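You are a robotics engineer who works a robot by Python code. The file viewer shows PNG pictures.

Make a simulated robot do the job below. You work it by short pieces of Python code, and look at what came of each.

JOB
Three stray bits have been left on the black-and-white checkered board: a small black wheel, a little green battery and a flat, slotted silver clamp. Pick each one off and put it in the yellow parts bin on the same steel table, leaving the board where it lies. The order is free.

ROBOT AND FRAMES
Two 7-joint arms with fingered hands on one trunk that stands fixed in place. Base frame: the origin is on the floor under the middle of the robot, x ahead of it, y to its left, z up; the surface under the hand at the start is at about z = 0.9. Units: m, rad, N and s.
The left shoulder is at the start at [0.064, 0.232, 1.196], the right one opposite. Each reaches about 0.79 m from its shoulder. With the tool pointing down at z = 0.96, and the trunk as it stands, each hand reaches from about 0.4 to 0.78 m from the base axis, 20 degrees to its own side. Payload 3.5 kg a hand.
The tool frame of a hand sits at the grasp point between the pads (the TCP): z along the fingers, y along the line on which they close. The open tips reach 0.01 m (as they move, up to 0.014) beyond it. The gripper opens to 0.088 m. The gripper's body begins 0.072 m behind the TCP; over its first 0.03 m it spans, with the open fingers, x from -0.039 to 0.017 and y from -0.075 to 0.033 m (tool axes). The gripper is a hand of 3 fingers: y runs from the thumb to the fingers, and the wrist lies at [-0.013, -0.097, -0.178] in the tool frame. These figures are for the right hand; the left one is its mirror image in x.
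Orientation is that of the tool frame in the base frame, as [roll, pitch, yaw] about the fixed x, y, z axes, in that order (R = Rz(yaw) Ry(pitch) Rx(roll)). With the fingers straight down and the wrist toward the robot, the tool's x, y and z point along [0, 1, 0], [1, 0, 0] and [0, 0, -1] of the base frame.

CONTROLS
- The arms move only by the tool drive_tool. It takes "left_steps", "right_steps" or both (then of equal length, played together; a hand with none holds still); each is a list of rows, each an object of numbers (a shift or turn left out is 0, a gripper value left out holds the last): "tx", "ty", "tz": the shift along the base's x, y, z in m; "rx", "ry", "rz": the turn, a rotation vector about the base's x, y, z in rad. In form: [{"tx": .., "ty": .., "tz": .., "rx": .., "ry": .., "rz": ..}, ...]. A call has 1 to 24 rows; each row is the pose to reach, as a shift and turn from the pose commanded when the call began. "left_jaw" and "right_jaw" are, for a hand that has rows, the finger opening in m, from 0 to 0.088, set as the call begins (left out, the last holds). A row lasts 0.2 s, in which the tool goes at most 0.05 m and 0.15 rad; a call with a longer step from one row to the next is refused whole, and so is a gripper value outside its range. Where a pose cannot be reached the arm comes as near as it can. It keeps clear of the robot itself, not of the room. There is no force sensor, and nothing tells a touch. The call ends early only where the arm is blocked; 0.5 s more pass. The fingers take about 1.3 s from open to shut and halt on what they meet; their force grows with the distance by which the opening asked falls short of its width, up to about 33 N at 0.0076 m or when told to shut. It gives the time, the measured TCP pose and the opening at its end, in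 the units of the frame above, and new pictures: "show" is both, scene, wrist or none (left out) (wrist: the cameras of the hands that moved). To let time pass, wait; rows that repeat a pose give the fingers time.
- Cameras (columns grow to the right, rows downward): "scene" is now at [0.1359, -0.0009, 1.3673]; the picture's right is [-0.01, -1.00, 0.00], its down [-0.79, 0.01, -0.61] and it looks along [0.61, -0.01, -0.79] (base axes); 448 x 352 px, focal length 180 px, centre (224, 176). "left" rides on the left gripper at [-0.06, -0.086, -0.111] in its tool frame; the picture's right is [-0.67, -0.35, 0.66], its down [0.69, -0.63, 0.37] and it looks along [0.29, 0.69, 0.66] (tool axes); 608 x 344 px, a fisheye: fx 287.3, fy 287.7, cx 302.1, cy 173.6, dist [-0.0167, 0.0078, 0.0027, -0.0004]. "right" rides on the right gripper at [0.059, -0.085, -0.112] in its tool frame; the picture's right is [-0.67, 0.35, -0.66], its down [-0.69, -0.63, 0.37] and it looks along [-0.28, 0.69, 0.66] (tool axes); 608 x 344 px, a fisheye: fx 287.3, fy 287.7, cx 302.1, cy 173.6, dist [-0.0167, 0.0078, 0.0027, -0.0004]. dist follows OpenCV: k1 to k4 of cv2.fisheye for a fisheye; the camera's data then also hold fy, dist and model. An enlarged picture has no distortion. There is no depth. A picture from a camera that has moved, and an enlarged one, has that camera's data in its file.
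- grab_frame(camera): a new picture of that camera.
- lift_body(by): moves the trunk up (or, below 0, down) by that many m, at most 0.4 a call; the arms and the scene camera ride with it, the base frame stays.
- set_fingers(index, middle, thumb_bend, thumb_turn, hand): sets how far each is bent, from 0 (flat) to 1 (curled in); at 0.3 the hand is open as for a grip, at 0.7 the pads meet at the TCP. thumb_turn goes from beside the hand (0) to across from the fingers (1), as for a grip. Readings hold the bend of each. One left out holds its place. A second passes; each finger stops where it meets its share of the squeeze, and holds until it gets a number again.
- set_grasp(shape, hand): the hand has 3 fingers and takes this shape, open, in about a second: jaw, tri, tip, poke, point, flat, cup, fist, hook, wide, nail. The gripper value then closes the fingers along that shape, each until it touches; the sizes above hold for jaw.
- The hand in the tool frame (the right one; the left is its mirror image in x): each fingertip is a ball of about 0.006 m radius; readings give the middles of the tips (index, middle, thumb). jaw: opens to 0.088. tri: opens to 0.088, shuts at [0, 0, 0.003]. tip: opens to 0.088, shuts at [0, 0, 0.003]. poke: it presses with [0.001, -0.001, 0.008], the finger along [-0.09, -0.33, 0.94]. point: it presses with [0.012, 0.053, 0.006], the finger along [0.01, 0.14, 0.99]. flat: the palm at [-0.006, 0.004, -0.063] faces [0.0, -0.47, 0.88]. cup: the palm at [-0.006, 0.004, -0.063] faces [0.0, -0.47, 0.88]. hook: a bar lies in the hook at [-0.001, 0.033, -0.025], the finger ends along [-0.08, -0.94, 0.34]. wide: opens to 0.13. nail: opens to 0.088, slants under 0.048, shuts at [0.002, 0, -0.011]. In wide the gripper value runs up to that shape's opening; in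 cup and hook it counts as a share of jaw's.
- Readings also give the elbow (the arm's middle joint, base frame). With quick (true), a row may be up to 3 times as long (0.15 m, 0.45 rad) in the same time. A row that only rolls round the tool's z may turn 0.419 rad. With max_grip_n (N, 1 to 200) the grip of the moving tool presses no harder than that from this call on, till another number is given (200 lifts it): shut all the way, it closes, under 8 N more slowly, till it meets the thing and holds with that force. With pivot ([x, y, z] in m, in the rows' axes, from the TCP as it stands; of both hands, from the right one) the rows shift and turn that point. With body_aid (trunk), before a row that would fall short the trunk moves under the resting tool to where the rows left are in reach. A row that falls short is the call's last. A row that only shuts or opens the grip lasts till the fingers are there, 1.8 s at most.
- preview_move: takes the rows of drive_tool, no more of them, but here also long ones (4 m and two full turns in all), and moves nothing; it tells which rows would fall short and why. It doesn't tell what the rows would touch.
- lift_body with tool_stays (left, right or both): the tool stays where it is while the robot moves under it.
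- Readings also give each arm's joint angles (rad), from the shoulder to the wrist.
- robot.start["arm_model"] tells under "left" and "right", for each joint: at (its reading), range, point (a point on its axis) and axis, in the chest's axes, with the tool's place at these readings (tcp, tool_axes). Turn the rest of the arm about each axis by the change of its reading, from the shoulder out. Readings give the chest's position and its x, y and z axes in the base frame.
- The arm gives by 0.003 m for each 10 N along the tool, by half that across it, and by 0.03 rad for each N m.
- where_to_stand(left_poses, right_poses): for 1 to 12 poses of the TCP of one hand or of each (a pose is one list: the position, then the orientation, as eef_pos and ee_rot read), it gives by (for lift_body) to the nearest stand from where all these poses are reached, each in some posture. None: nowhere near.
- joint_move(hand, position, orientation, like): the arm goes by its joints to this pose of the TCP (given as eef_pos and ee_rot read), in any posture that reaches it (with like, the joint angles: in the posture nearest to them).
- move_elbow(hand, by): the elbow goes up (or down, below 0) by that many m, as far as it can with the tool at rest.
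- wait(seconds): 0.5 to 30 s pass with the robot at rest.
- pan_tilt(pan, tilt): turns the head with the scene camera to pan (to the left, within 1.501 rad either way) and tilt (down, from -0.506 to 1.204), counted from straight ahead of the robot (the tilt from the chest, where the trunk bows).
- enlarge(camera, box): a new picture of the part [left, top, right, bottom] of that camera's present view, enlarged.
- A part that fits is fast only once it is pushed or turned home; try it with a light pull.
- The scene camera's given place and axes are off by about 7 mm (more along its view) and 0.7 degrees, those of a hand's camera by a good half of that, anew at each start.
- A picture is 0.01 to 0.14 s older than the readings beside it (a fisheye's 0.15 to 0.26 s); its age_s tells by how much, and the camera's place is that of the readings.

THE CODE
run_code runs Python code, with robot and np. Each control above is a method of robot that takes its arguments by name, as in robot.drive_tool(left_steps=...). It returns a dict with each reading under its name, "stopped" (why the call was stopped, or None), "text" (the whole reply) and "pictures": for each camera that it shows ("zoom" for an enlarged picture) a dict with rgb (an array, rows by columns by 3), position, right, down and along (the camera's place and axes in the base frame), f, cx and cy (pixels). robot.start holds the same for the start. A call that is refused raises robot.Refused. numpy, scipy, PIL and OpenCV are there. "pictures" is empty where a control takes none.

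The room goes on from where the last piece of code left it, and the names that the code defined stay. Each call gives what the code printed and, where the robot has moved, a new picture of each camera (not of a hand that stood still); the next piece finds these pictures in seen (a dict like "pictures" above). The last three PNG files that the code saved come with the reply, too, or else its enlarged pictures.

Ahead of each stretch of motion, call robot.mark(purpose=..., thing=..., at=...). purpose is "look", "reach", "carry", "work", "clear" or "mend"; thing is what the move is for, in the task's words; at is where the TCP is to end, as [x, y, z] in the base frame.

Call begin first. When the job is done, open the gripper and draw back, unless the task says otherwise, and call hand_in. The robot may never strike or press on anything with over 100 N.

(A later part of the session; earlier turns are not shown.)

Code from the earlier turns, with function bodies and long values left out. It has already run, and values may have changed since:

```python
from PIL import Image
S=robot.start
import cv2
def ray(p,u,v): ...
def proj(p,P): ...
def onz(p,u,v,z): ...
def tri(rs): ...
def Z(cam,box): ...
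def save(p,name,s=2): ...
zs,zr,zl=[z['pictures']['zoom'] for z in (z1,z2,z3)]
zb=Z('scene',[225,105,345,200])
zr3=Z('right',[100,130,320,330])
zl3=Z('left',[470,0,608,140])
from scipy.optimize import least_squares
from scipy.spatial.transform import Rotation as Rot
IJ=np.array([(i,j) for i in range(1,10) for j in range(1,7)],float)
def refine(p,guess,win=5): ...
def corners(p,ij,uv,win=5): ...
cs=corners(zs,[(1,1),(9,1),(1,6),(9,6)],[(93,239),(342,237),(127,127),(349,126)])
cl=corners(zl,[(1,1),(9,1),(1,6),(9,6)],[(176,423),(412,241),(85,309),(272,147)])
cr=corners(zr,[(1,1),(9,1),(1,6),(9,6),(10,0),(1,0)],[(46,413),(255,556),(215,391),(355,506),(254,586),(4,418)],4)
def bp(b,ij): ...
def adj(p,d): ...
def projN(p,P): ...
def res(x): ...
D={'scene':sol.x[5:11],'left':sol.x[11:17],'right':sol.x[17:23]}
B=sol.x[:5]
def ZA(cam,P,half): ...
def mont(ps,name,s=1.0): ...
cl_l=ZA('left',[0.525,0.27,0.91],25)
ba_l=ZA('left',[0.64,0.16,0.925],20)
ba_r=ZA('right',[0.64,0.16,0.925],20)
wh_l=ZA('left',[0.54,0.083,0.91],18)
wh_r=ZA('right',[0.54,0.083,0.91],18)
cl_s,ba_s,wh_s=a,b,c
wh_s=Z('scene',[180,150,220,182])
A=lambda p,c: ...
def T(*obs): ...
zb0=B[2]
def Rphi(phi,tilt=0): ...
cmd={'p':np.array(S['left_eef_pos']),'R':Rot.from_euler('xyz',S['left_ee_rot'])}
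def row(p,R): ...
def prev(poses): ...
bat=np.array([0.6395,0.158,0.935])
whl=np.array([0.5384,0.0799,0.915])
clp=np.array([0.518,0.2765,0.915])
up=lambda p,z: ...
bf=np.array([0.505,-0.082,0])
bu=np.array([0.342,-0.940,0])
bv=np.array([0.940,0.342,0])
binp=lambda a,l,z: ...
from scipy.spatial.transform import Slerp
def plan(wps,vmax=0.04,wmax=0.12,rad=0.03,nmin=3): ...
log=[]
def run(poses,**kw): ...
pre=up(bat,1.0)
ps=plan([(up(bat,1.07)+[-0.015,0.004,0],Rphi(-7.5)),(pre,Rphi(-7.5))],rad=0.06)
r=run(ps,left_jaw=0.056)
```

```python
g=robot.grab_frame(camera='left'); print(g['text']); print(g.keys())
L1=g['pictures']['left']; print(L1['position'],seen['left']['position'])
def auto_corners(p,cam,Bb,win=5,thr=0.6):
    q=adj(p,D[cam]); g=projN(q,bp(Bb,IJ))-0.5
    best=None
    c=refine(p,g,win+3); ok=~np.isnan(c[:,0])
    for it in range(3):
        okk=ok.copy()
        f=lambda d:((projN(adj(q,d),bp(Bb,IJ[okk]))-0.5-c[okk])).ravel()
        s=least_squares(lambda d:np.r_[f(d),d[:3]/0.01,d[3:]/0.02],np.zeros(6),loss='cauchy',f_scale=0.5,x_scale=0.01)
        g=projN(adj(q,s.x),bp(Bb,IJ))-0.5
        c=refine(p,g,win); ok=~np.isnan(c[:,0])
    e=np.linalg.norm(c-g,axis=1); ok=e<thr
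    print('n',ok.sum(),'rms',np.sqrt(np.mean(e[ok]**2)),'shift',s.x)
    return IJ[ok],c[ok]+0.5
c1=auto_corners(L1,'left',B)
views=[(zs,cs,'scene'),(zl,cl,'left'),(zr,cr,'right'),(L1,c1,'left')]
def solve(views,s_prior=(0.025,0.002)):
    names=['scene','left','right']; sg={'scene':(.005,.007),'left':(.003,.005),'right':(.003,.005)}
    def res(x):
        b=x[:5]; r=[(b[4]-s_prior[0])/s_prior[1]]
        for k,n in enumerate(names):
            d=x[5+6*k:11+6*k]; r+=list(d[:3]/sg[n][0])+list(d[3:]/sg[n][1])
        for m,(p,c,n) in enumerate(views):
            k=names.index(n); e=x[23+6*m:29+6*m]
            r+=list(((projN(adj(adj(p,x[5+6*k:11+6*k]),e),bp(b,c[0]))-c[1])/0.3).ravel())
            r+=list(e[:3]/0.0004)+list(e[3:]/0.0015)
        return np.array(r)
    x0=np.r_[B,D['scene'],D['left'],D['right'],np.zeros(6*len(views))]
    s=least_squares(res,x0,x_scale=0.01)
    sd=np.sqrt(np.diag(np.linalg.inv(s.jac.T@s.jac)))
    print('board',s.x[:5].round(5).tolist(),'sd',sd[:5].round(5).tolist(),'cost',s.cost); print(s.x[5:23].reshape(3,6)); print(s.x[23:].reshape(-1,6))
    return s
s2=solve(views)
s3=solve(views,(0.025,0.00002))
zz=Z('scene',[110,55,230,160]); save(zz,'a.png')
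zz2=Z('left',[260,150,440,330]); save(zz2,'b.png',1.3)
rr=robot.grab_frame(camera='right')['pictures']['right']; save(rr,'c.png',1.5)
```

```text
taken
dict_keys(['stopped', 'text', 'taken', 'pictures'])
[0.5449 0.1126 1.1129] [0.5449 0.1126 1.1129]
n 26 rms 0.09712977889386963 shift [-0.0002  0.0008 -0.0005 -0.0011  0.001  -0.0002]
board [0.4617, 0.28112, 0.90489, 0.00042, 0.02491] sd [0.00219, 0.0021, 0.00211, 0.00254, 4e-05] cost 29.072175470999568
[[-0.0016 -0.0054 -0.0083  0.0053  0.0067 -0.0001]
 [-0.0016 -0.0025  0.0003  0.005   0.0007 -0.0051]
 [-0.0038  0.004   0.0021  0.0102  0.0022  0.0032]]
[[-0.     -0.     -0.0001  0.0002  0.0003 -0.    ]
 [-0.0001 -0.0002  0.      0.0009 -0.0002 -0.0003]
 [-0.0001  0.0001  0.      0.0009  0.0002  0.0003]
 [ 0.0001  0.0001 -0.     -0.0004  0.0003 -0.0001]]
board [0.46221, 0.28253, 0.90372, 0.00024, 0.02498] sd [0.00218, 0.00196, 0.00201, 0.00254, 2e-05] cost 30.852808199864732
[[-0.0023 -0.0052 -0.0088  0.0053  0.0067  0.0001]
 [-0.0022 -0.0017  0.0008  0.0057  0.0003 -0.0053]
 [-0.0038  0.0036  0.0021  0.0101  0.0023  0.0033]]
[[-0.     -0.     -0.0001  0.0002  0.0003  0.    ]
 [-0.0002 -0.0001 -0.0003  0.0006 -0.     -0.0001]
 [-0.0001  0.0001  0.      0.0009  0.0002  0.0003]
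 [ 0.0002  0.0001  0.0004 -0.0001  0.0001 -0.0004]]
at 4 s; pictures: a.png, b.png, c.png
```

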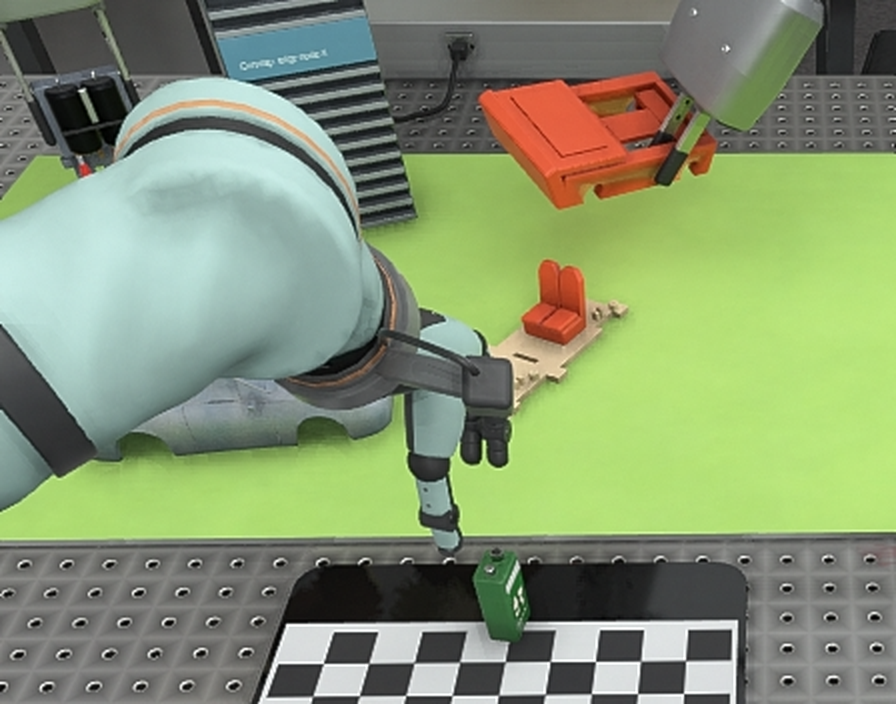

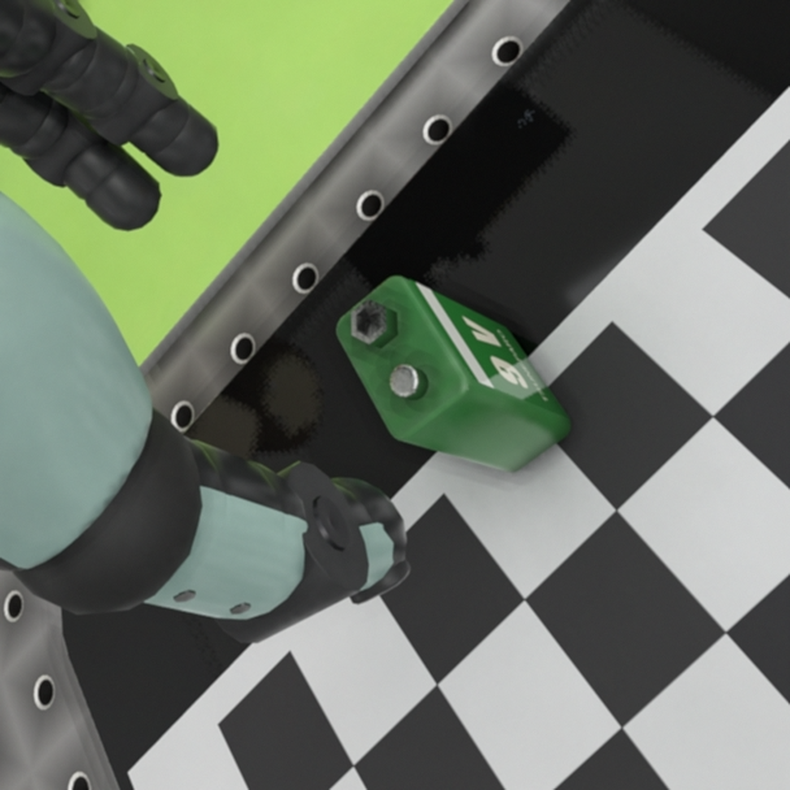

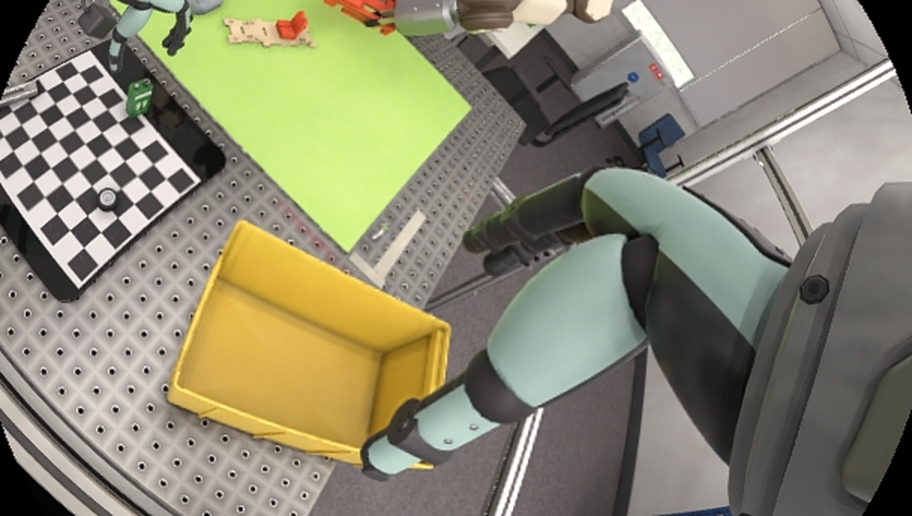

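```python
def useS(s):
    global B
    B=s.x[:5].copy()
    for k,n in enumerate(['scene','left','right']): D[n]=s.x[5+6*k:11+6*k].copy()
useS(s2)
def tips(r):
    R=Rot.from_euler('xyz',r['left_ee_rot']); return np.array(r['left_eef_pos'])+R.apply(np.array(r['left_fingertips']))
def draw(p,cam,Ps,rad=0.006,s=2,col=(255,0,0)):
    q=A(p,cam); im=np.array(Image.fromarray(np.asarray(p['rgb']).astype('uint8')).resize((int(p['rgb'].shape[1]*s),int(p['rgb'].shape[0]*s)),Image.LANCZOS))
    for P in Ps:
        d=P-q['position']; d/=np.linalg.norm(d); a=np.cross(d,[0.3,0.5,0.8]); a/=np.linalg.norm(a); b=np.cross(d,a)
        for t in np.linspace(0,2*np.pi,24,endpoint=False):
            u=proj(q,P+rad*(a*np.cos(t)+b*np.sin(t)))*s
            cv2.circle(im,(int(u[0]),int(u[1])),1,col,-1)
    return im
T1=tips(r); print(T1)
t_s=Z('scene',[158,105,188,142]); t_r=Z('right',[65,5,135,75])
Image.fromarray(draw(t_s,'scene',T1,s=2)).save('a.png'); Image.fromarray(draw(t_r,'right',T1,s=1.5)).save('b.png'); Image.fromarray(draw(zz2,'left',T1,s=1.5)).save('c.png')
for p,c,s in ((t_s,'scene',2),(t_r,'right',1.5),(zz2,'left',1.5)): print(projN(A(p,c),T1)*s)
```

```text
[[0.6701 0.151  1.    ]
 [0.6721 0.1647 0.9999]
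 [0.603  0.1648 1.0001]]
[[530.3165 329.2404]
 [457.1462 323.2568]
 [393.4289 566.3115]]
[[677.6052 491.4862]
 [633.3124 440.5324]
 [306.9523 487.9952]]
[[188.9782 154.3207]
 [125.9755 216.6678]
 [374.9598 611.7651]]
at 4 s; pictures: a.png, b.png, c.png
```

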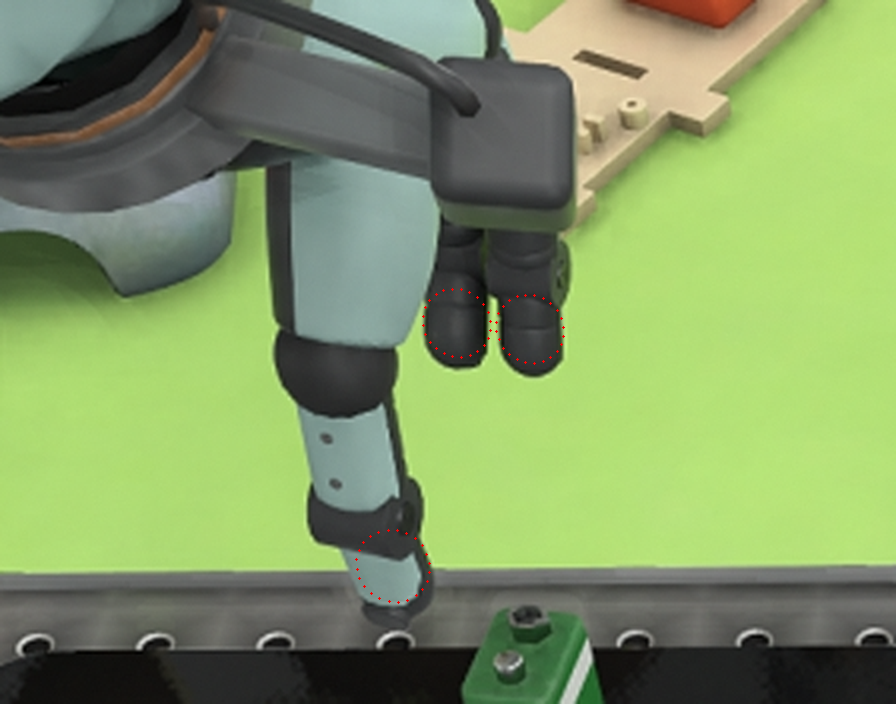

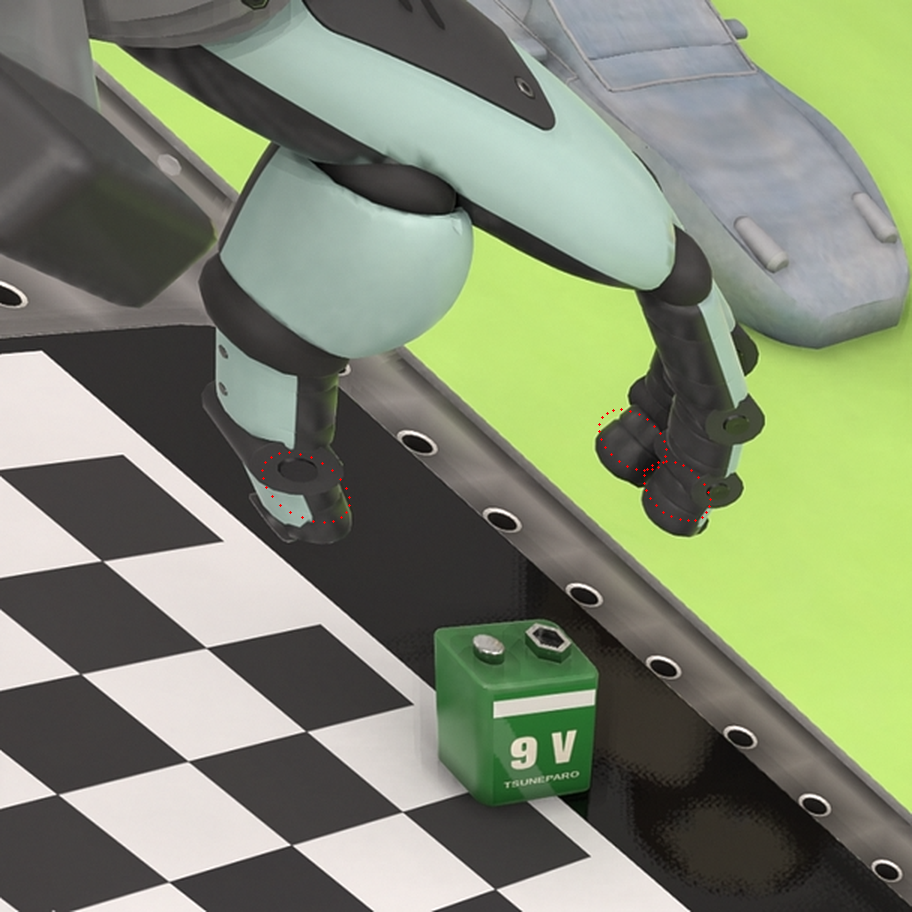

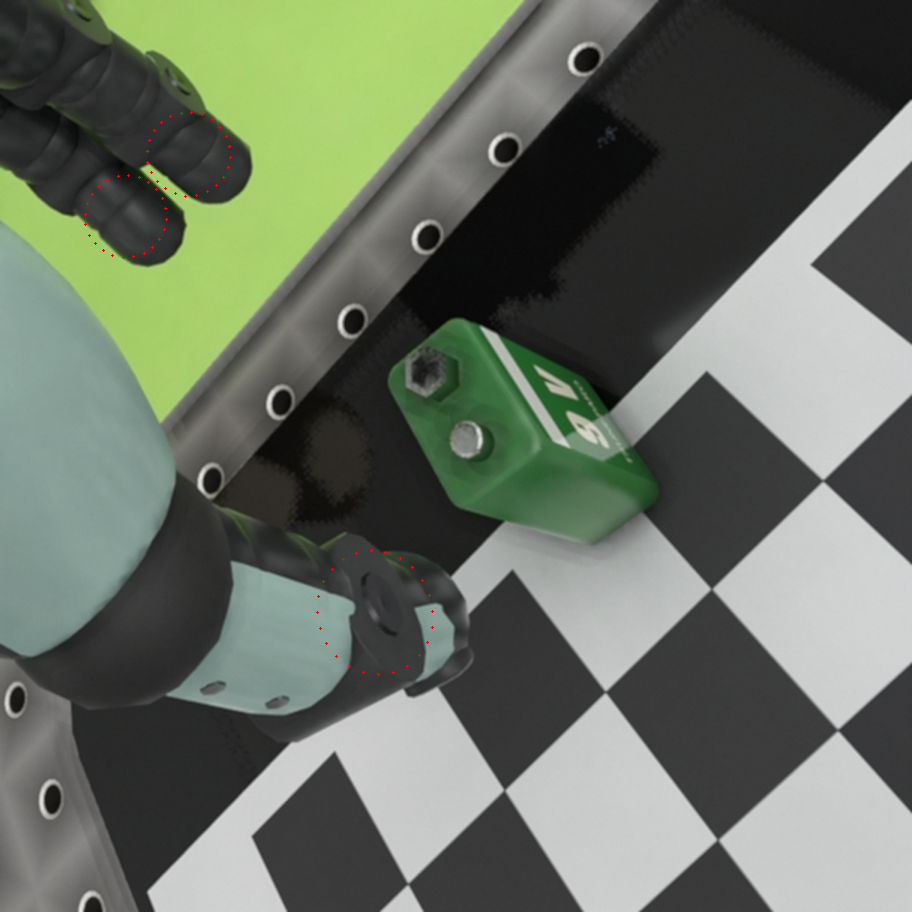

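```python
p1=T((ba_s,'scene',360/2,214/2),(ba_l,'left',270,273),(ba_r,'right',924-608,243),(zz2,'left',467/1.5,439/1.5))
p2=T((ba_s,'scene',383/2,159/2),(ba_l,'left',243,238),(ba_r,'right',998-608,232),(zz2,'left',426/1.5,370/1.5))
print(p1,p2)
bc=(p1[0]+p2[0])/2; print(bc,np.degrees(np.arctan2(*(p2[0]-p1[0])[[1,0]])))
off=np.array(r['left_eef_pos'])-cmd['p']
tgt=np.array([bc[0],bc[1]-0.001,0.935])
robot.mark(purpose='reach',thing='little green battery',at=[float(x) for x in tgt])
r=run(plan([(tgt-0.7*off,Rphi(-7.5))],vmax=0.022))
print('to target',np.array(r['left_eef_pos'])-tgt)
```

```text
(array([0.6345, 0.1593, 0.9516]), [0.0001, 0.0001, 0.0002, 0.0003]) (array([0.6473, 0.1575, 0.9521]), [0.0, 0.0003, 0.0002, 0.0004])
[0.6409 0.1584 0.9518] -7.967631024257463
rows 6 t 5.3 stopped None pos [0.6412, 0.1574, 0.9352] err [-0.0013  0.0016  0.0021] [ 0.0046 -0.0032  0.0021] open 0.0562
 tips [[-0.005, 0.0338, 0.0028], [0.0088, 0.034, 0.0029], [0.0001, -0.0345, 0.0025]] elbow [0.323, 0.3691, 1.1102] q [1.213, 0.761, -0.974, 1.393, 1.23, -1.333, 1.14]
to target [ 0.0003 -0.      0.0002]
at 5 s; pictures: scene, left
```

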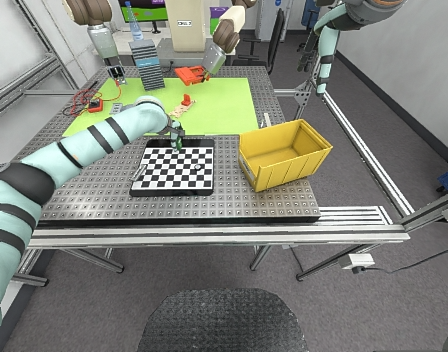

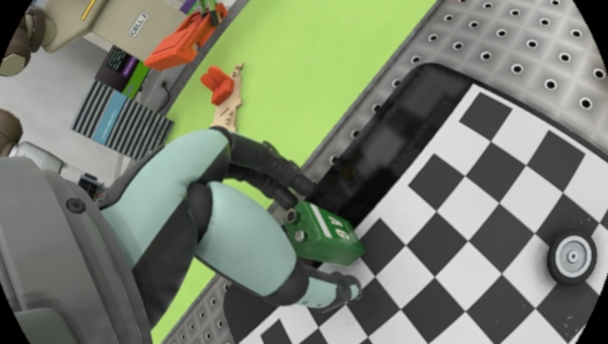

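```python
L2=robot.grab_frame(camera='left')['pictures']['left']
r=run([(cmd['p'],cmd['R'])],left_jaw=0.0,max_grip_n=12)
print(r['text'])
a1=Z('left',[250,150,400,300]); a2=Z('right',[65,30,135,100]); a3=Z('scene',[160,120,195,155])
```

```text
rows 1 t 7.6 stopped None pos [0.6411, 0.1571, 0.9353] err [-0.0014  0.0013  0.0022] [ 0.0046 -0.0032  0.0021] open 0.0205
 tips [[-0.0062, 0.0149, 0.0043], [0.0086, 0.0142, 0.0029], [-0.0009, -0.0195, 0.0022]] elbow [0.323, 0.3691, 1.1102] q [1.213, 0.761, -0.974, 1.395, 1.23, -1.333, 1.14]
t: 7.6
left_eef_pos: [0.6411, 0.1571, 0.9353]
left_ee_rot: [3.139, -0.005, 1.442]
left_opening: 0.0205
left_shape: jaw
left_bend: [0.62, 0.62, 0.58, 1.0]
left_fingertips: [[-0.0062, 0.0149, 0.0043], [0.0086, 0.0142, 0.0029], [-0.0009, -0.0195, 0.0022]]
left_joint angles: [1.213, 0.761, -0.974, 1.395, 1.23, -1.333, 1.14]
left_elbow: [0.323, 0.3691, 1.1102]
right_eef_pos: [0.4759, -0.1671, 1.2329]
right_ee_rot: [-3.137, 0.001, 1.571]
right_opening: 0.0879
right_shape: jaw
right_bend: [0.3, 0.3, 0.3, 0.97]
right_fingertips: [[0.0048, 0.0488, 0.0019], [-0.0086, 0.05, 0.0019], [0.0004, -0.0502, 0.001]]
right_joint angles: [1.984, 1.258, -1.183, 1.927, -2.204, 1.88, -2.608]
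right_elbow: [0.2539, -0.4267, 1.3291]
left joints allow a turn about the tool's z of: [1.396, -1.571]
trunk travel left (down, up): [-0.25, 0.205]
chest position: [0.0066, 0.0005, 1.1769]
chest axes: [[0.9937, 0.0, -0.1123], [0.0, 1.0, 0.0002], [0.1123, -0.0002, 0.9937]]
head pan, tilt: [-0.014, 0.803]
at 8 s; pictures: scene, left, 042_zoom.png, 043_zoom.png, 044_zoom.png
```

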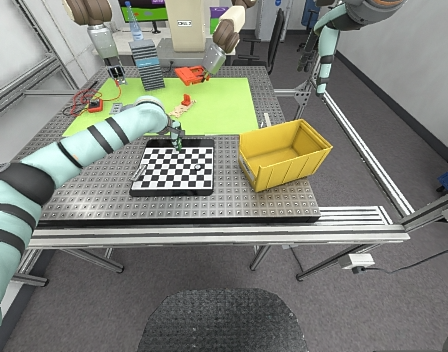

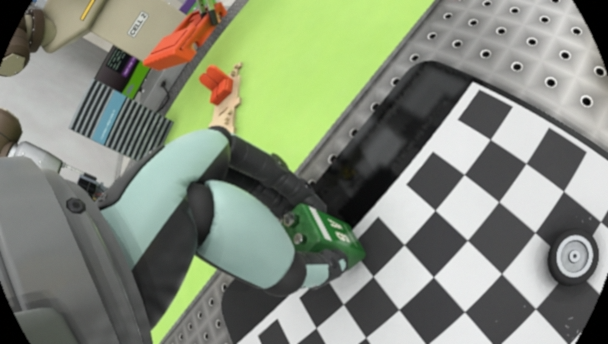

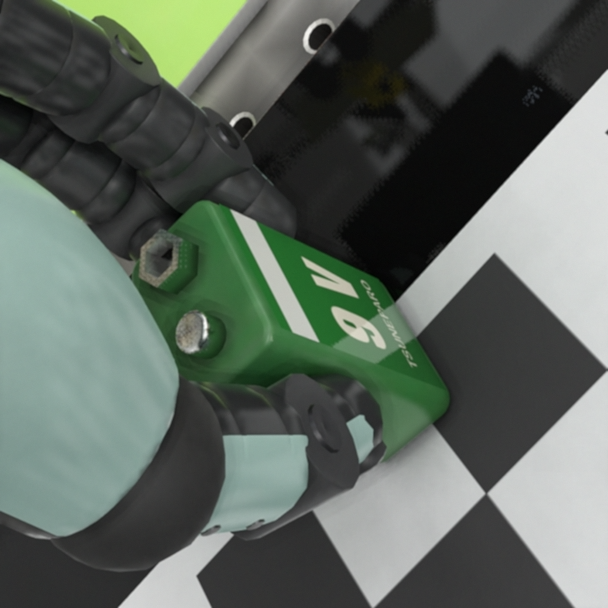

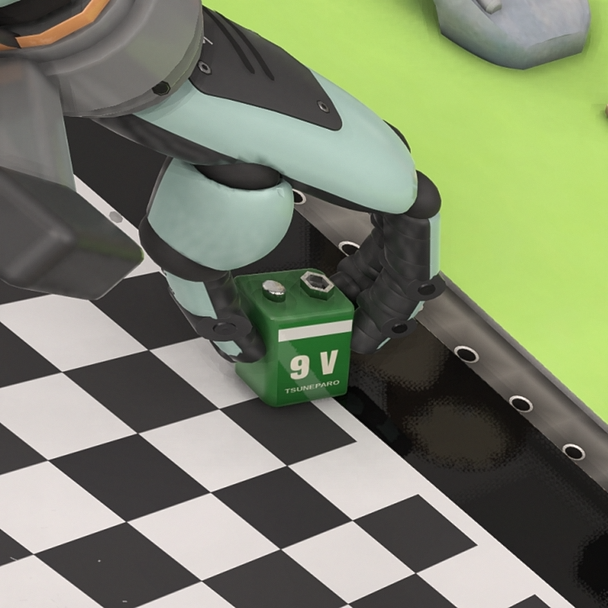

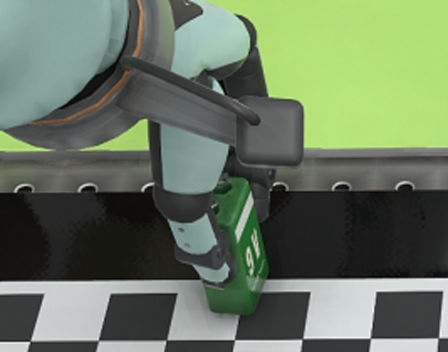

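```python
f_s=ZA('scene',[0.64,-0.268,0.91],14); f_r=ZA('right',[0.64,-0.268,0.91],22)
mont([f_s,f_r],'a.png')
f_s2=ZA('scene',[0.56,-0.065,0.92],16); f_r2=ZA('right',[0.56,-0.065,0.92],30)
mont([f_s2,f_r2],'b.png')
# table holes: dark blob centres matched between the scene and the first left view
def holes(p):
    g=cv2.cvtColor(np.asarray(p['rgb']).astype('uint8'),cv2.COLOR_RGB2GRAY)
    n,lab,st,ce=cv2.connectedComponentsWithStats((g<55).astype('uint8'))
    return np.array([ce[i]+0.5 for i in range(1,n) if 12<st[i,4]<200 and st[i,4]>0.55*st[i,2]*st[i,3]])
hs=np.array([ray(A(zs,'scene'),*h) for h in holes(zs)]); hl=np.array([ray(A(zl,'left'),*h) for h in holes(zl)]); hr=np.array([ray(A(zr,'right'),*h) for h in holes(zr)])
def at(h,z): return h[:,0]+h[:,1]*((z-h[:,0,2])/h[:,1,2])[:,None]
out=[]
for i,P in enumerate(at(hl,0.9)):
    d=np.linalg.norm(at(hr,0.9)-P,axis=1); j=d.argmin()
    if d[j]<0.008: out.append(tri([tuple(hl[i]),tuple(hr[j])])[0])
print(len(out),np.median(np.array(out)[:,2]),np.std(np.array(out)[:,2]),B)
```

```text
18 0.8981017826386175 0.00034151723893015155 [0.4617 0.2811 0.9049 0.0004 0.0249]
at 8 s; pictures: a.png, b.png
```

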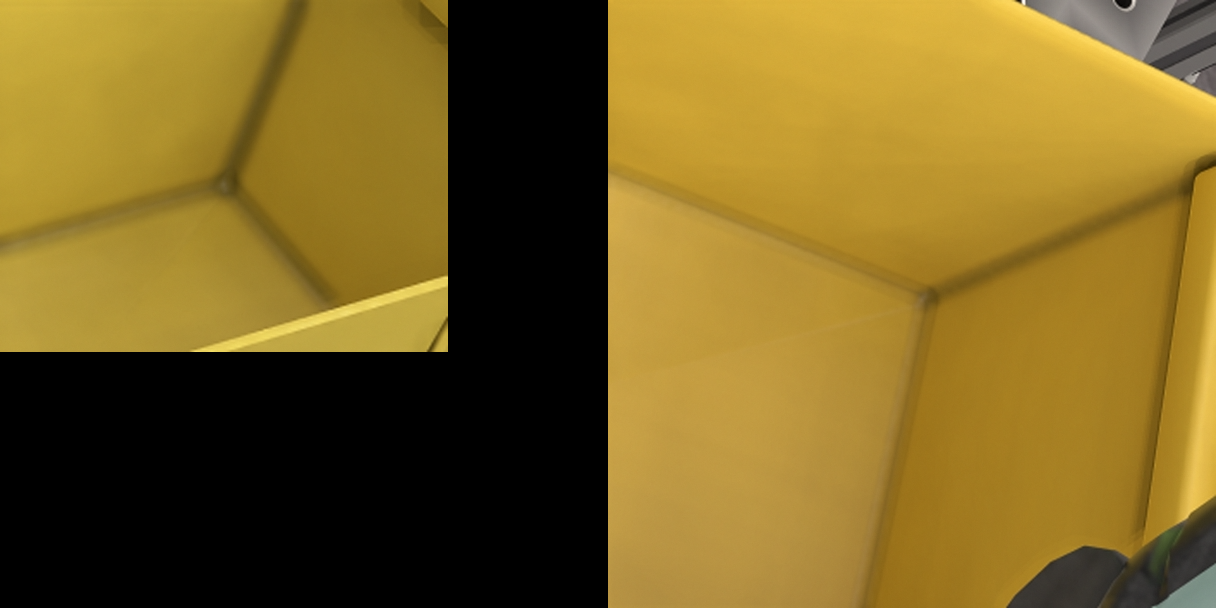

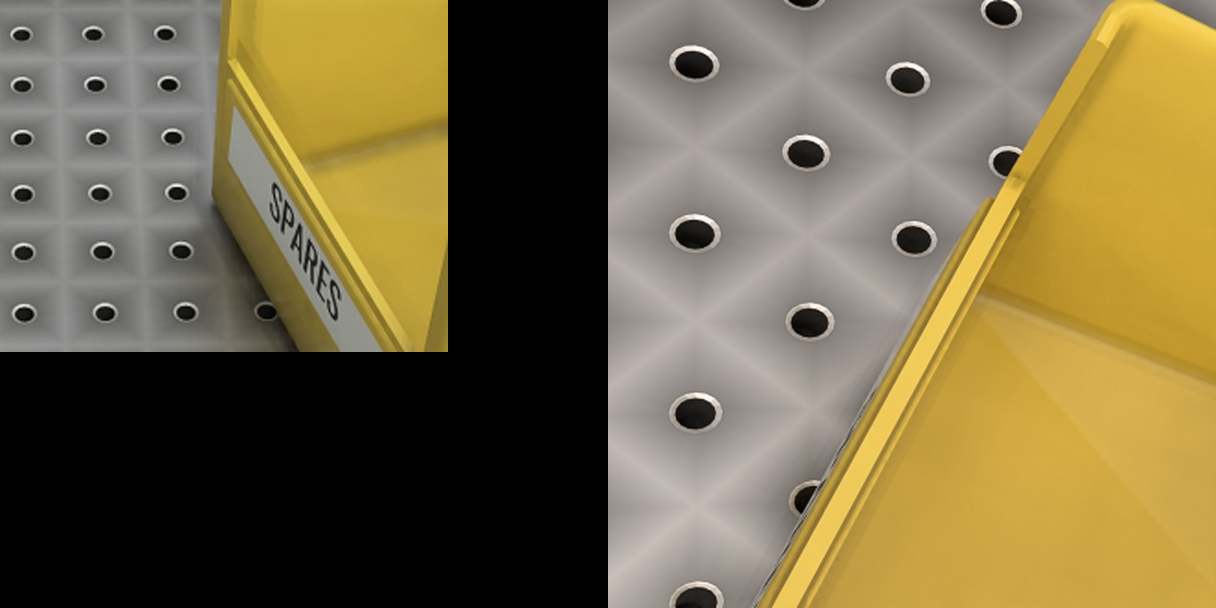

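```python
print(T((f_s,'scene',226,186),(f_r,'right',930-608,299)))
print(T((f_s,'scene',226,186),(f_r,'right',930-608,299),(zl3,'left',455/1.5,645/1.5)))
print('far-front',T((zb,'scene',116/2,208/2),(zr3,'right',383/1.5,121/1.5),(zl3,'left',314/1.5,762/1.5)))
print('near-front',T((zb,'scene',279/2,460/2),(zr3,'right',174/1.5,515/1.5),(zl3,'left',586/1.5,767/1.5)))
print('far-back',T((zb,'scene',580/2,97/2),(zr3,'right',843/1.5,339/1.5),(zl3,'left',458/1.5,527/1.5)))
print('near-back',T((zb,'scene',803/2,304/2),(zr3,'right',808/1.5,660/1.5),(zl3,'left',797/1.5,439/1.5)))
p0=cmd['p'].copy()
wps=[(up(p0,1.01),Rphi(-7.5)),(binp(-0.07,0.02,1.04),Rphi(-80)),(binp(0.115,0.0,1.035),Rphi(-90)),(binp(0.115,0.0,0.96),Rphi(-90))]
ps=plan(wps,rad=0.04)
for p,R in ps: print(p,np.degrees(R.as_euler('xyz')[2])-90)
print(robot.preview_move(left_steps=[row(p,R) for p,R in ps])['text'])
```

```text
(array([ 0.6477, -0.2732,  0.9013]), [0.0004, 0.0004])
(array([ 0.6425, -0.2708,  0.9081]), [0.0018, 0.0009, 0.0014])
far-front (array([ 0.5732, -0.0583,  1.0244]), [0.0009, 0.0008, 0.0013])
near-front (array([ 0.4374, -0.1068,  1.0225]), [0.0007, 0.0008, 0.0014])
far-back (array([ 0.6528, -0.2747,  1.0225]), [0.0006, 0.0007, 0.0002])
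near-back (array([ 0.5148, -0.3234,  1.023 ]), [0.0007, 0.0009, 0.0009])
[0.6425 0.1558 0.9442] -7.499999999999986
[0.6425 0.1558 0.9713] -7.499999999999986
[0.6328 0.1446 1.0066] -7.499999999999986
[0.6258 0.1365 1.0122] -14.748532289721652
[0.6148 0.1237 1.0158] -21.586365746127953
[0.6013 0.1081 1.0187] -28.424199219221336
[0.5879 0.0926 1.0215] -35.2620326923147
[0.5744 0.077  1.0243] -42.09986616540811
[0.561  0.0614 1.0271] -48.937699638501485
[0.5475 0.0458 1.03  ] -55.77553311159489
[0.5341 0.0302 1.0328] -62.613366584688265
[0.5211 0.0146 1.0356] -69.4512000486983
[ 0.5121 -0.0013  1.0375] -76.28903349877693
[ 0.5069 -0.0291  1.039 ] -81.08306020221104
[ 0.5143 -0.0681  1.0384] -83.24939611099407
[ 0.5238 -0.1067  1.0373] -85.38588512992301
[ 0.5333 -0.1453  1.0362] -87.52237414885192
[ 0.5422 -0.1813  1.0255] -90.0
[ 0.5443 -0.1901  0.9918] -90.0
[ 0.5443 -0.1901  0.9693] -90.0
[ 0.5443 -0.1901  0.96  ] -90.0
every row is in reach
left fingertips at the last pose, as now bent (base frame): [[0.538, -0.204, 0.958], [0.552, -0.204, 0.959], [0.542, -0.17, 0.96]]
at 8 s; pictures: scene
```

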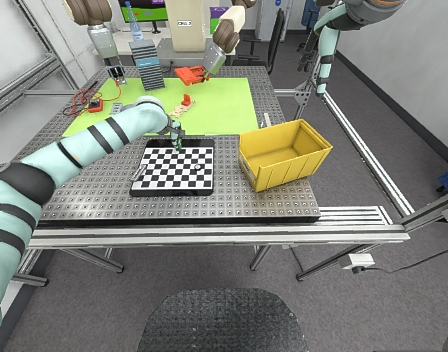

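```python
wps=[(up(p0,1.015),Rphi(-14)),(binp(-0.07,0.02,1.04),Rphi(-80)),(binp(0.05,0.0,1.03),Rphi(-90)),(binp(0.115,0.0,0.985),Rphi(-90)),(binp(0.115,0.0,0.95),Rphi(-90))]
# keep the first part of the lift free of any turn
wps=[(up(p0,0.96),Rphi(-7.5))]+wps
ps=plan(wps,rad=0.04)
for p,R in ps: print(p,round(np.degrees(R.as_euler('xyz')[2])-90,1))
robot.mark(purpose='carry',thing='little green battery',at=[float(x) for x in binp(0.115,0,0.934)])
r=run(ps)
```

```text
[0.6425 0.1558 0.9442] -7.5
[0.6425 0.1558 0.9713] -8.8
[0.6378 0.1503 1.0093] -13.4
[0.6288 0.1399 1.017 ] -19.8
[0.6152 0.1241 1.0198] -26.7
[0.6004 0.107  1.0224] -33.5
[0.5856 0.0899 1.025 ] -40.3
[0.5709 0.0729 1.0276] -47.1
[0.5561 0.0558 1.0301] -54.0
[0.5413 0.0387 1.0327] -60.8
[0.5266 0.0216 1.0353] -67.6
[0.5151 0.0054 1.0372] -74.5
[ 0.5076 -0.0139  1.0381] -80.5
[ 0.508  -0.0533  1.0363] -83.7
[ 0.5153 -0.0922  1.033 ] -86.9
[ 0.5239 -0.1298  1.0241] -90.0
[ 0.5344 -0.1629  1.005 ] -90.0
[ 0.5434 -0.1875  0.9814] -90.0
[ 0.5443 -0.1901  0.9593] -90.0
[ 0.5443 -0.1901  0.95  ] -90.0
rows 20 t 12.2 stopped None pos [0.5473, -0.1894, 0.9527] err [0.003  0.0007 0.0027] [-0.0016 -0.001   0.001 ] open 0.0207
 tips [[-0.0051, 0.0142, 0.0032], [0.0086, 0.0142, 0.0029], [0.0009, -0.0185, 0.0016]] elbow [0.3202, 0.0767, 1.1572] q [1.672, -0.157, -0.92, 0.257, 2.066, -1.328, -0.625]
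at 12 s; pictures: scene, left
```

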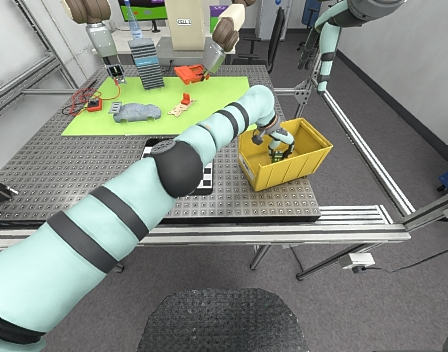

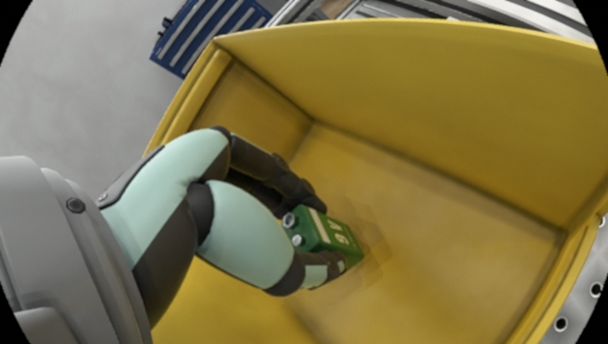

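```python
print(r['text'])
L3=robot.grab_frame(camera='left')['pictures']['left']
k1=Z('left',[280,85,350,155]); k2=Z('left',[520,190,600,270]); mont([k1,k2],'a.png')
for z in (0.898,0.902,0.906,0.91):
    a_=onz(A(L3,'left'),313,120,z); b_=onz(A(L3,'left'),565,232,z)
    print(z,[( (x-bf)@bu,(x-bf)@bv) for x in (a_,b_)])
for x in ([0.6477,-0.2732,0],[0.5732,-0.0583,0],[0.4374,-0.1068,0],[0.6528,-0.2747,0],[0.5148,-0.3234,0]): print(round((x-bf)@bu,4),round((x-bf)@bv,4))
k3=Z('scene',[235,95,335,195]); save(k3,'b.png')
rr=robot.grab_frame(camera='right')['pictures']['right']; save(rr,'c.png',1.5)
```

```text
t: 12.2
left_eef_pos: [0.5473, -0.1894, 0.9527]
left_ee_rot: [3.14, -0.001, 0.001]
left_opening: 0.0207
left_shape: jaw
left_bend: [0.63, 0.62, 0.6, 1.0]
left_fingertips: [[-0.0051, 0.0142, 0.0032], [0.0086, 0.0142, 0.0029], [0.0009, -0.0185, 0.0016]]
left_joint angles: [1.672, -0.157, -0.92, 0.257, 2.066, -1.328, -0.625]
left_elbow: [0.3202, 0.0767, 1.1572]
right_eef_pos: [0.4766, -0.1687, 1.2332]
right_ee_rot: [-3.137, 0.0, 1.571]
right_opening: 0.0879
right_shape: jaw
right_bend: [0.3, 0.3, 0.3, 0.97]
right_fingertips: [[0.0048, 0.0488, 0.0019], [-0.0086, 0.05, 0.0019], [0.0004, -0.0502, 0.001]]
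right_joint angles: [1.995, 1.257, -1.183, 1.923, -2.203, 1.887, -2.613]
right_elbow: [0.2545, -0.429, 1.3282]
left joints allow a turn about the tool's z of: [0.0, -1.745]
trunk travel left (down, up): [-0.25, 0.205]
chest position: [0.0083, -0.0013, 1.1736]
chest axes: [[0.9933, 0.0001, -0.1152], [0.0, 1.0, 0.0016], [0.1152, -0.0016, 0.9933]]
head pan, tilt: [-0.014, 0.803]
0.898 [(np.float64(0.23532128249388926), np.float64(-0.07100466088691594)), (np.float64(0.005054920257115529), np.float64(-0.0698447889249042))]
0.902 [(np.float64(0.2300900137578546), np.float64(-0.06997249819497293)), (np.float64(0.005294233060328184), np.float64(-0.06884018203434548))]
0.906 [(np.float64(0.22485874502181985), np.float64(-0.06894033550302989)), (np.float64(0.005533545863540861), np.float64(-0.06783557514378671))]
0.91 [(np.float64(0.2196274762857851), np.float64(-0.06790817281108698)), (np.float64(0.005772858666753535), np.float64(-0.06683096825322794))]
0.2285 0.0687
0.001 0.0722
0.0002 -0.072
0.2317 0.073
0.2303 -0.0733
at 12 s; pictures: a.png, b.png, c.png
```

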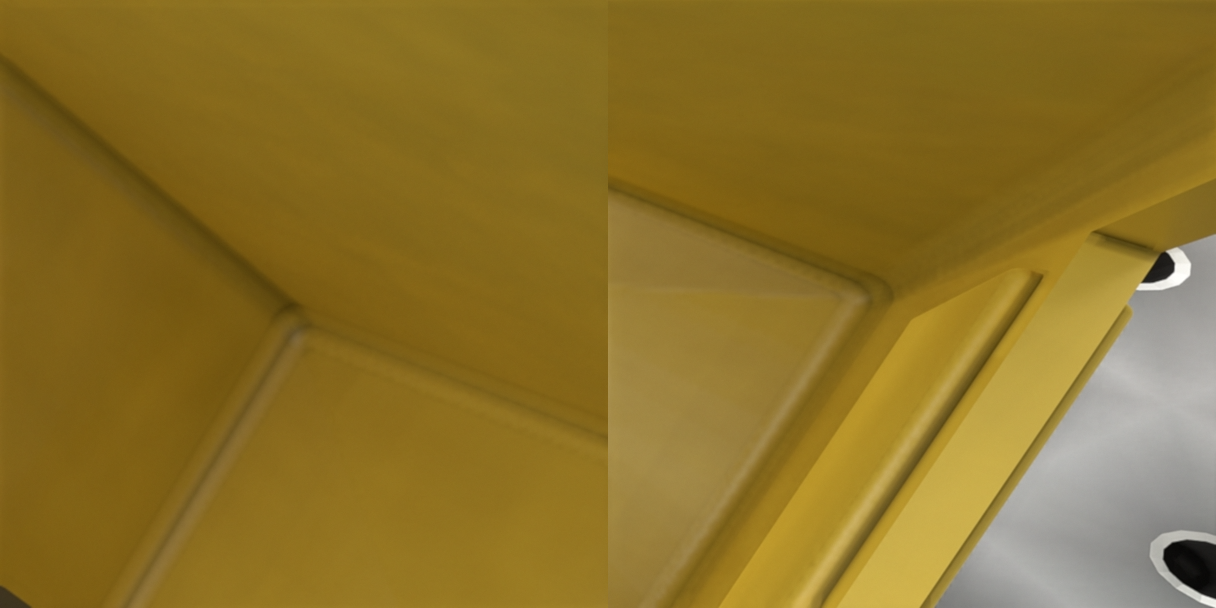

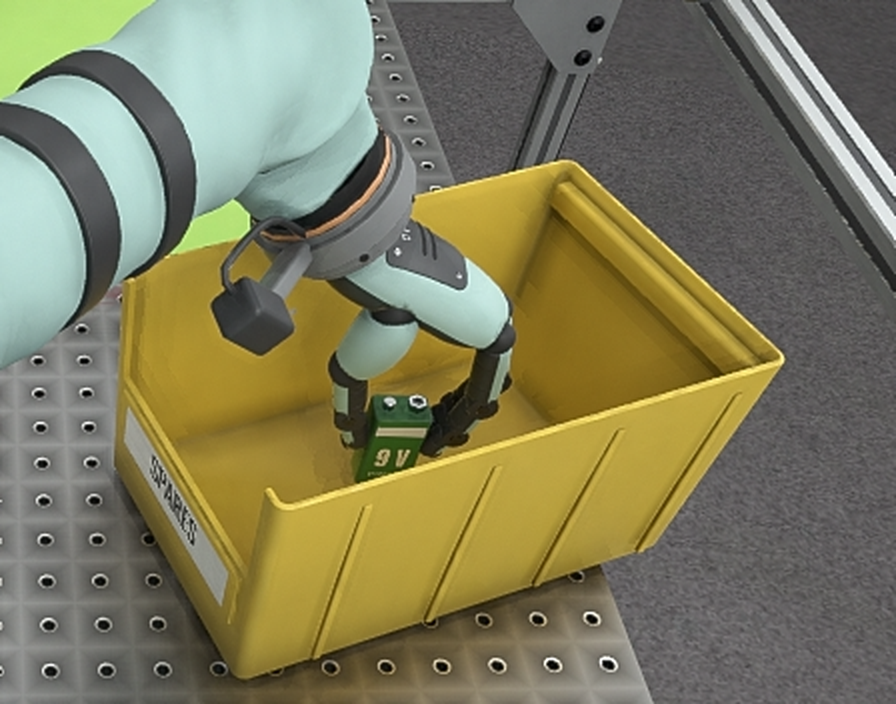

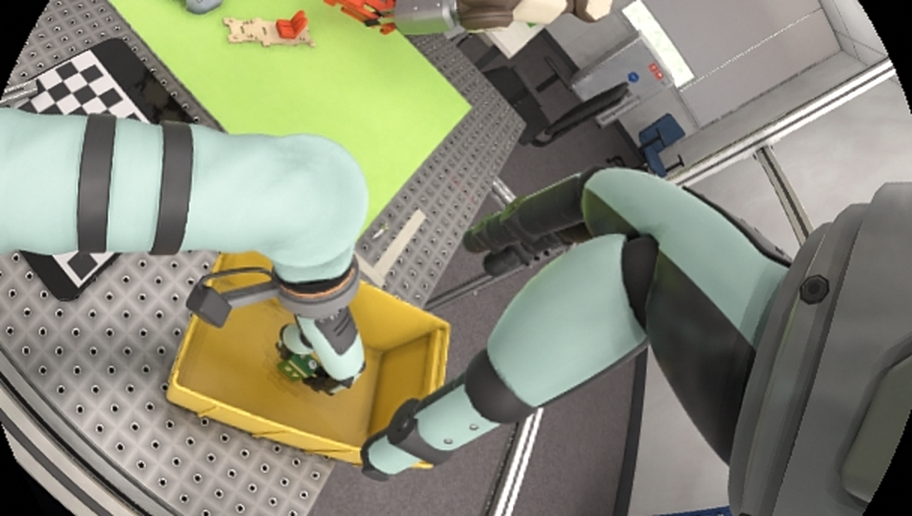

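```python
off=np.array(r['left_eef_pos'])-cmd['p']
tgt=binp(0.112,0.002,0.9338)
ps=plan([(tgt-off*[1,1,0.9],Rphi(-90))],vmax=0.01)
pv=robot.preview_move(left_steps=[row(p,R) for p,R in ps]); print(pv['text'])
if 'every row' in pv['text']:
    robot.mark(purpose='carry',thing='little green battery',at=[float(x) for x in tgt])
    r=run(ps)
    if r['stopped'] is None and r['left_eef_pos'][2]<0.937:
        robot.mark(purpose='clear',thing='little green battery',at=[float(x) for x in tgt])
        r=run([(cmd['p'],cmd['R'])],left_jaw=0.045)
```

```text
every row is in reach
left fingertips at the last pose, as now bent (base frame): [[0.536, -0.2, 0.93], [0.55, -0.201, 0.93], [0.542, -0.167, 0.931]]
rows 3 t 13.3 stopped None pos [0.542, -0.1898, 0.9335] err [-0.0002 -0.0025  0.0021] [-0.0016 -0.001   0.001 ] open 0.0204
 tips [[-0.0051, 0.0142, 0.0032], [0.0086, 0.0142, 0.0029], [0.0001, -0.0187, 0.0031]] elbow [0.3249, 0.0843, 1.1406] q [1.614, -0.138, -0.939, 0.33, 2.028, -1.292, -0.611]
rows 1 t 14.8 stopped None pos [0.543, -0.1883, 0.9339] err [ 0.0008 -0.001   0.0025] [-0.0016 -0.001   0.001 ] open 0.0438
 tips [[-0.0056, 0.0289, 0.0031], [0.0094, 0.0281, 0.0023], [0.0004, -0.0302, 0.0028]] elbow [0.3203, 0.0808, 1.1412] q [1.614, -0.138, -0.939, 0.33, 2.028, -1.292, -0.613]
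at 15 s; pictures: scene, left
```

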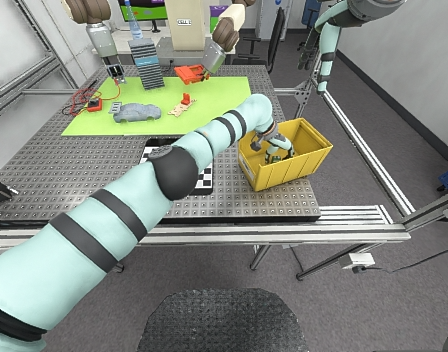

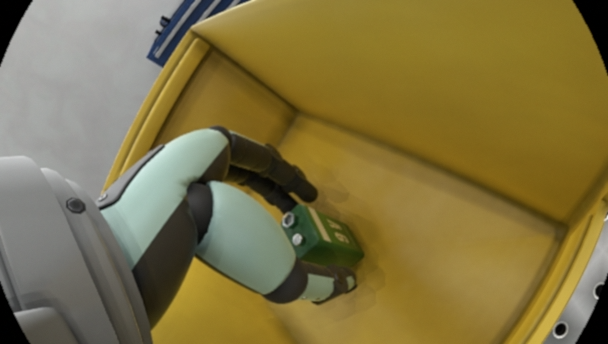

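```python
p0=cmd['p'].copy()
whl=np.array([0.5393,0.0800,0.915])
robot.mark(purpose='clear',thing='little green battery',at=[float(x) for x in binp(0.04,0,1.02)])
wps=[(up(p0,0.985),Rphi(-90)),(binp(0.04,0.0,1.02),Rphi(-90)),(binp(-0.06,0.02,1.02),Rphi(-90)),(up(whl,1.0),Rphi(-90)),(up(whl,0.965),Rphi(-90))]
ps=plan(wps,rad=0.03)
for p,R in ps: print(p)
robot.mark(purpose='reach',thing='small black wheel',at=[float(x) for x in whl])
r=run(ps)
r=robot.set_grasp(shape='nail',hand='left'); print(r['text'])
```

```text
[ 0.5422 -0.1873  0.9419]
[ 0.5419 -0.1865  0.9675]
[ 0.5346 -0.1655  0.9962]
[ 0.5237 -0.1332  1.0122]
[ 0.5154 -0.0974  1.0198]
[ 0.5096 -0.0601  1.02  ]
[ 0.5067 -0.0227  1.0189]
[0.5151 0.0135 1.0135]
[0.5277 0.0483 1.0064]
[0.5383 0.0772 0.9946]
[0.5393 0.08   0.9738]
[0.5393 0.08   0.965 ]
rows 12 t 17.5 stopped None pos [0.5369, 0.0814, 0.9662] err [-0.0024  0.0014  0.0012] [-0.0036 -0.001   0.001 ] open 0.0437
 tips [[-0.0056, 0.0289, 0.0031], [0.0094, 0.0281, 0.0023], [0.0004, -0.0302, 0.0028]] elbow [0.3318, 0.3694, 1.1358] q [1.318, 0.801, -1.04, 1.4, 2.243, -1.367, -0.443]
t: 18.4
left_eef_pos: [0.5369, 0.0814, 0.9665]
left_ee_rot: [3.14, -0.001, 0.001]
left_opening: 0.0865
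left_shape: nail
left_bend: [0.31, 0.91, 0.33, 0.98]
left_fingertips: [[0.0005, 0.0476, 0.0027], [0.0062, -0.0034, -0.0372], [-0.0005, -0.0503, 0.0012]]
left_joint angles: [1.319, 0.801, -1.04, 1.4, 2.243, -1.367, -0.442]
left_elbow: [0.3318, 0.3694, 1.1358]
right_eef_pos: [0.4764, -0.1666, 1.2326]
right_ee_rot: [-3.137, 0.001, 1.571]
right_opening: 0.0879
right_shape: jaw
right_bend: [0.3, 0.3, 0.3, 0.97]
right_fingertips: [[0.0048, 0.0488, 0.0019], [-0.0086, 0.05, 0.0019], [0.0004, -0.0502, 0.001]]
right_joint angles: [1.995, 1.258, -1.182, 1.923, -2.203, 1.885, -2.615]
right_elbow: [0.2545, -0.429, 1.3282]
trunk travel left (down, up): [-0.25, 0.205]
chest position: [0.0072, -0.0004, 1.1735]
chest axes: [[0.9933, 0.0, -0.1152], [0.0, 1.0, 0.0002], [0.1152, -0.0002, 0.9933]]
head pan, tilt: [-0.014, 0.803]
at 18 s; pictures: scene, left
```

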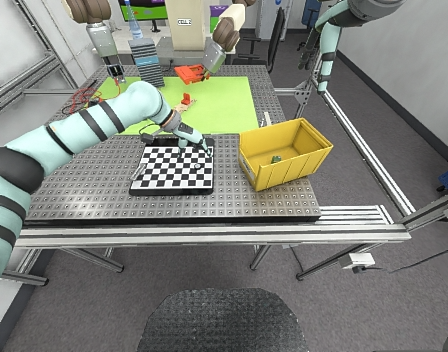

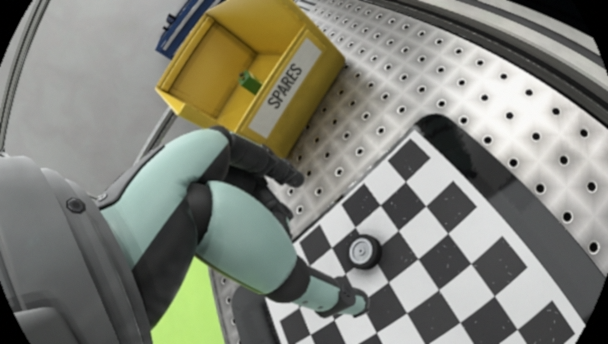

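```python
L4=robot.grab_frame(camera='left')['pictures']['left']
c2=auto_corners(L2,'left',B); c4=auto_corners(L4,'left',B,win=4)
views=[(zs,cs,'scene'),(zl,cl,'left'),(zr,cr,'right'),(L1,c1,'left'),(L2,c2,'left'),(L4,c4,'left')]
s4=solve(views); s5=solve(views,(0.025,0.00002))
useS(s4)
w4=Z('left',[270,160,430,320]); save(w4,'a.png',1.5)
T4=tips(r); print(T4)
t_s=Z('scene',[170,125,225,180]); Image.fromarray(draw(t_s,'scene',T4,s=2)).save('b.png')
t_r=Z('right',[50,50,150,150]); Image.fromarray(draw(t_r,'right',T4,s=1.5)).save('c.png')
print(T((wh_s,'scene',399/2,348/2),(wh_l,'left',312.5,300.5),(wh_r,'right',947-608,327)))
```

```text
n 20 rms 0.10973709506716757 shift [-0.0041 -0.0014 -0.0023 -0.0018  0.0023 -0.0022]
n 22 rms 0.16005000872342848 shift [-0.0014 -0.0009  0.0005 -0.0017  0.0021 -0.0008]
board [0.4621, 0.28218, 0.90246, -0.0005, 0.02502] sd [0.00051, 0.00048, 0.00204, 0.00226, 3e-05] cost 65.83653909993974
[[-0.0017 -0.0042 -0.0089  0.0052  0.0072  0.0006]
 [-0.0028 -0.0025  0.0009  0.0044  0.0028 -0.0054]
 [-0.0037  0.0047  0.0024  0.0096  0.0025  0.0036]]
[[-0.     -0.     -0.0001  0.0002  0.0003  0.    ]
 [-0.0001  0.     -0.0002  0.0009 -0.0003  0.0009]
 [-0.0001  0.0001  0.      0.0009  0.0002  0.0003]
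 [ 0.0012  0.0004  0.001   0.0001  0.0011 -0.    ]
 [-0.0017 -0.0008 -0.0013  0.0001 -0.0016 -0.0009]
 [ 0.0006  0.0003  0.0005 -0.0007  0.001  -0.0005]]
board [0.4621, 0.28206, 0.90272, -0.00044, 0.02501] sd [0.00051, 0.00044, 0.002, 0.00226, 2e-05] cost 66.0484134098396
[[-0.0017 -0.0044 -0.0087  0.0052  0.0071  0.0006]
 [-0.0029 -0.0026  0.0009  0.0043  0.0029 -0.0054]
 [-0.0038  0.0046  0.0024  0.0096  0.0025  0.0036]]
[[-0.     -0.     -0.0001  0.0002  0.0003  0.    ]
 [-0.      0.     -0.0001  0.001  -0.0003  0.0008]
 [-0.0001  0.0001  0.      0.0009  0.0002  0.0003]
 [ 0.0012  0.0005  0.0009  0.0001  0.0011  0.    ]
 [-0.0017 -0.0008 -0.0013  0.     -0.0015 -0.0008]
 [ 0.0005  0.0003  0.0005 -0.0007  0.001  -0.0005]]
[[0.5375 0.0338 0.9639]
 [0.5431 0.0849 1.0037]
 [0.5364 0.1317 0.9652]]
(array([0.5394, 0.0796, 0.9121]), [0.0001, 0.0001, 0.0001])
at 18 s; pictures: a.png, b.png, c.png
```

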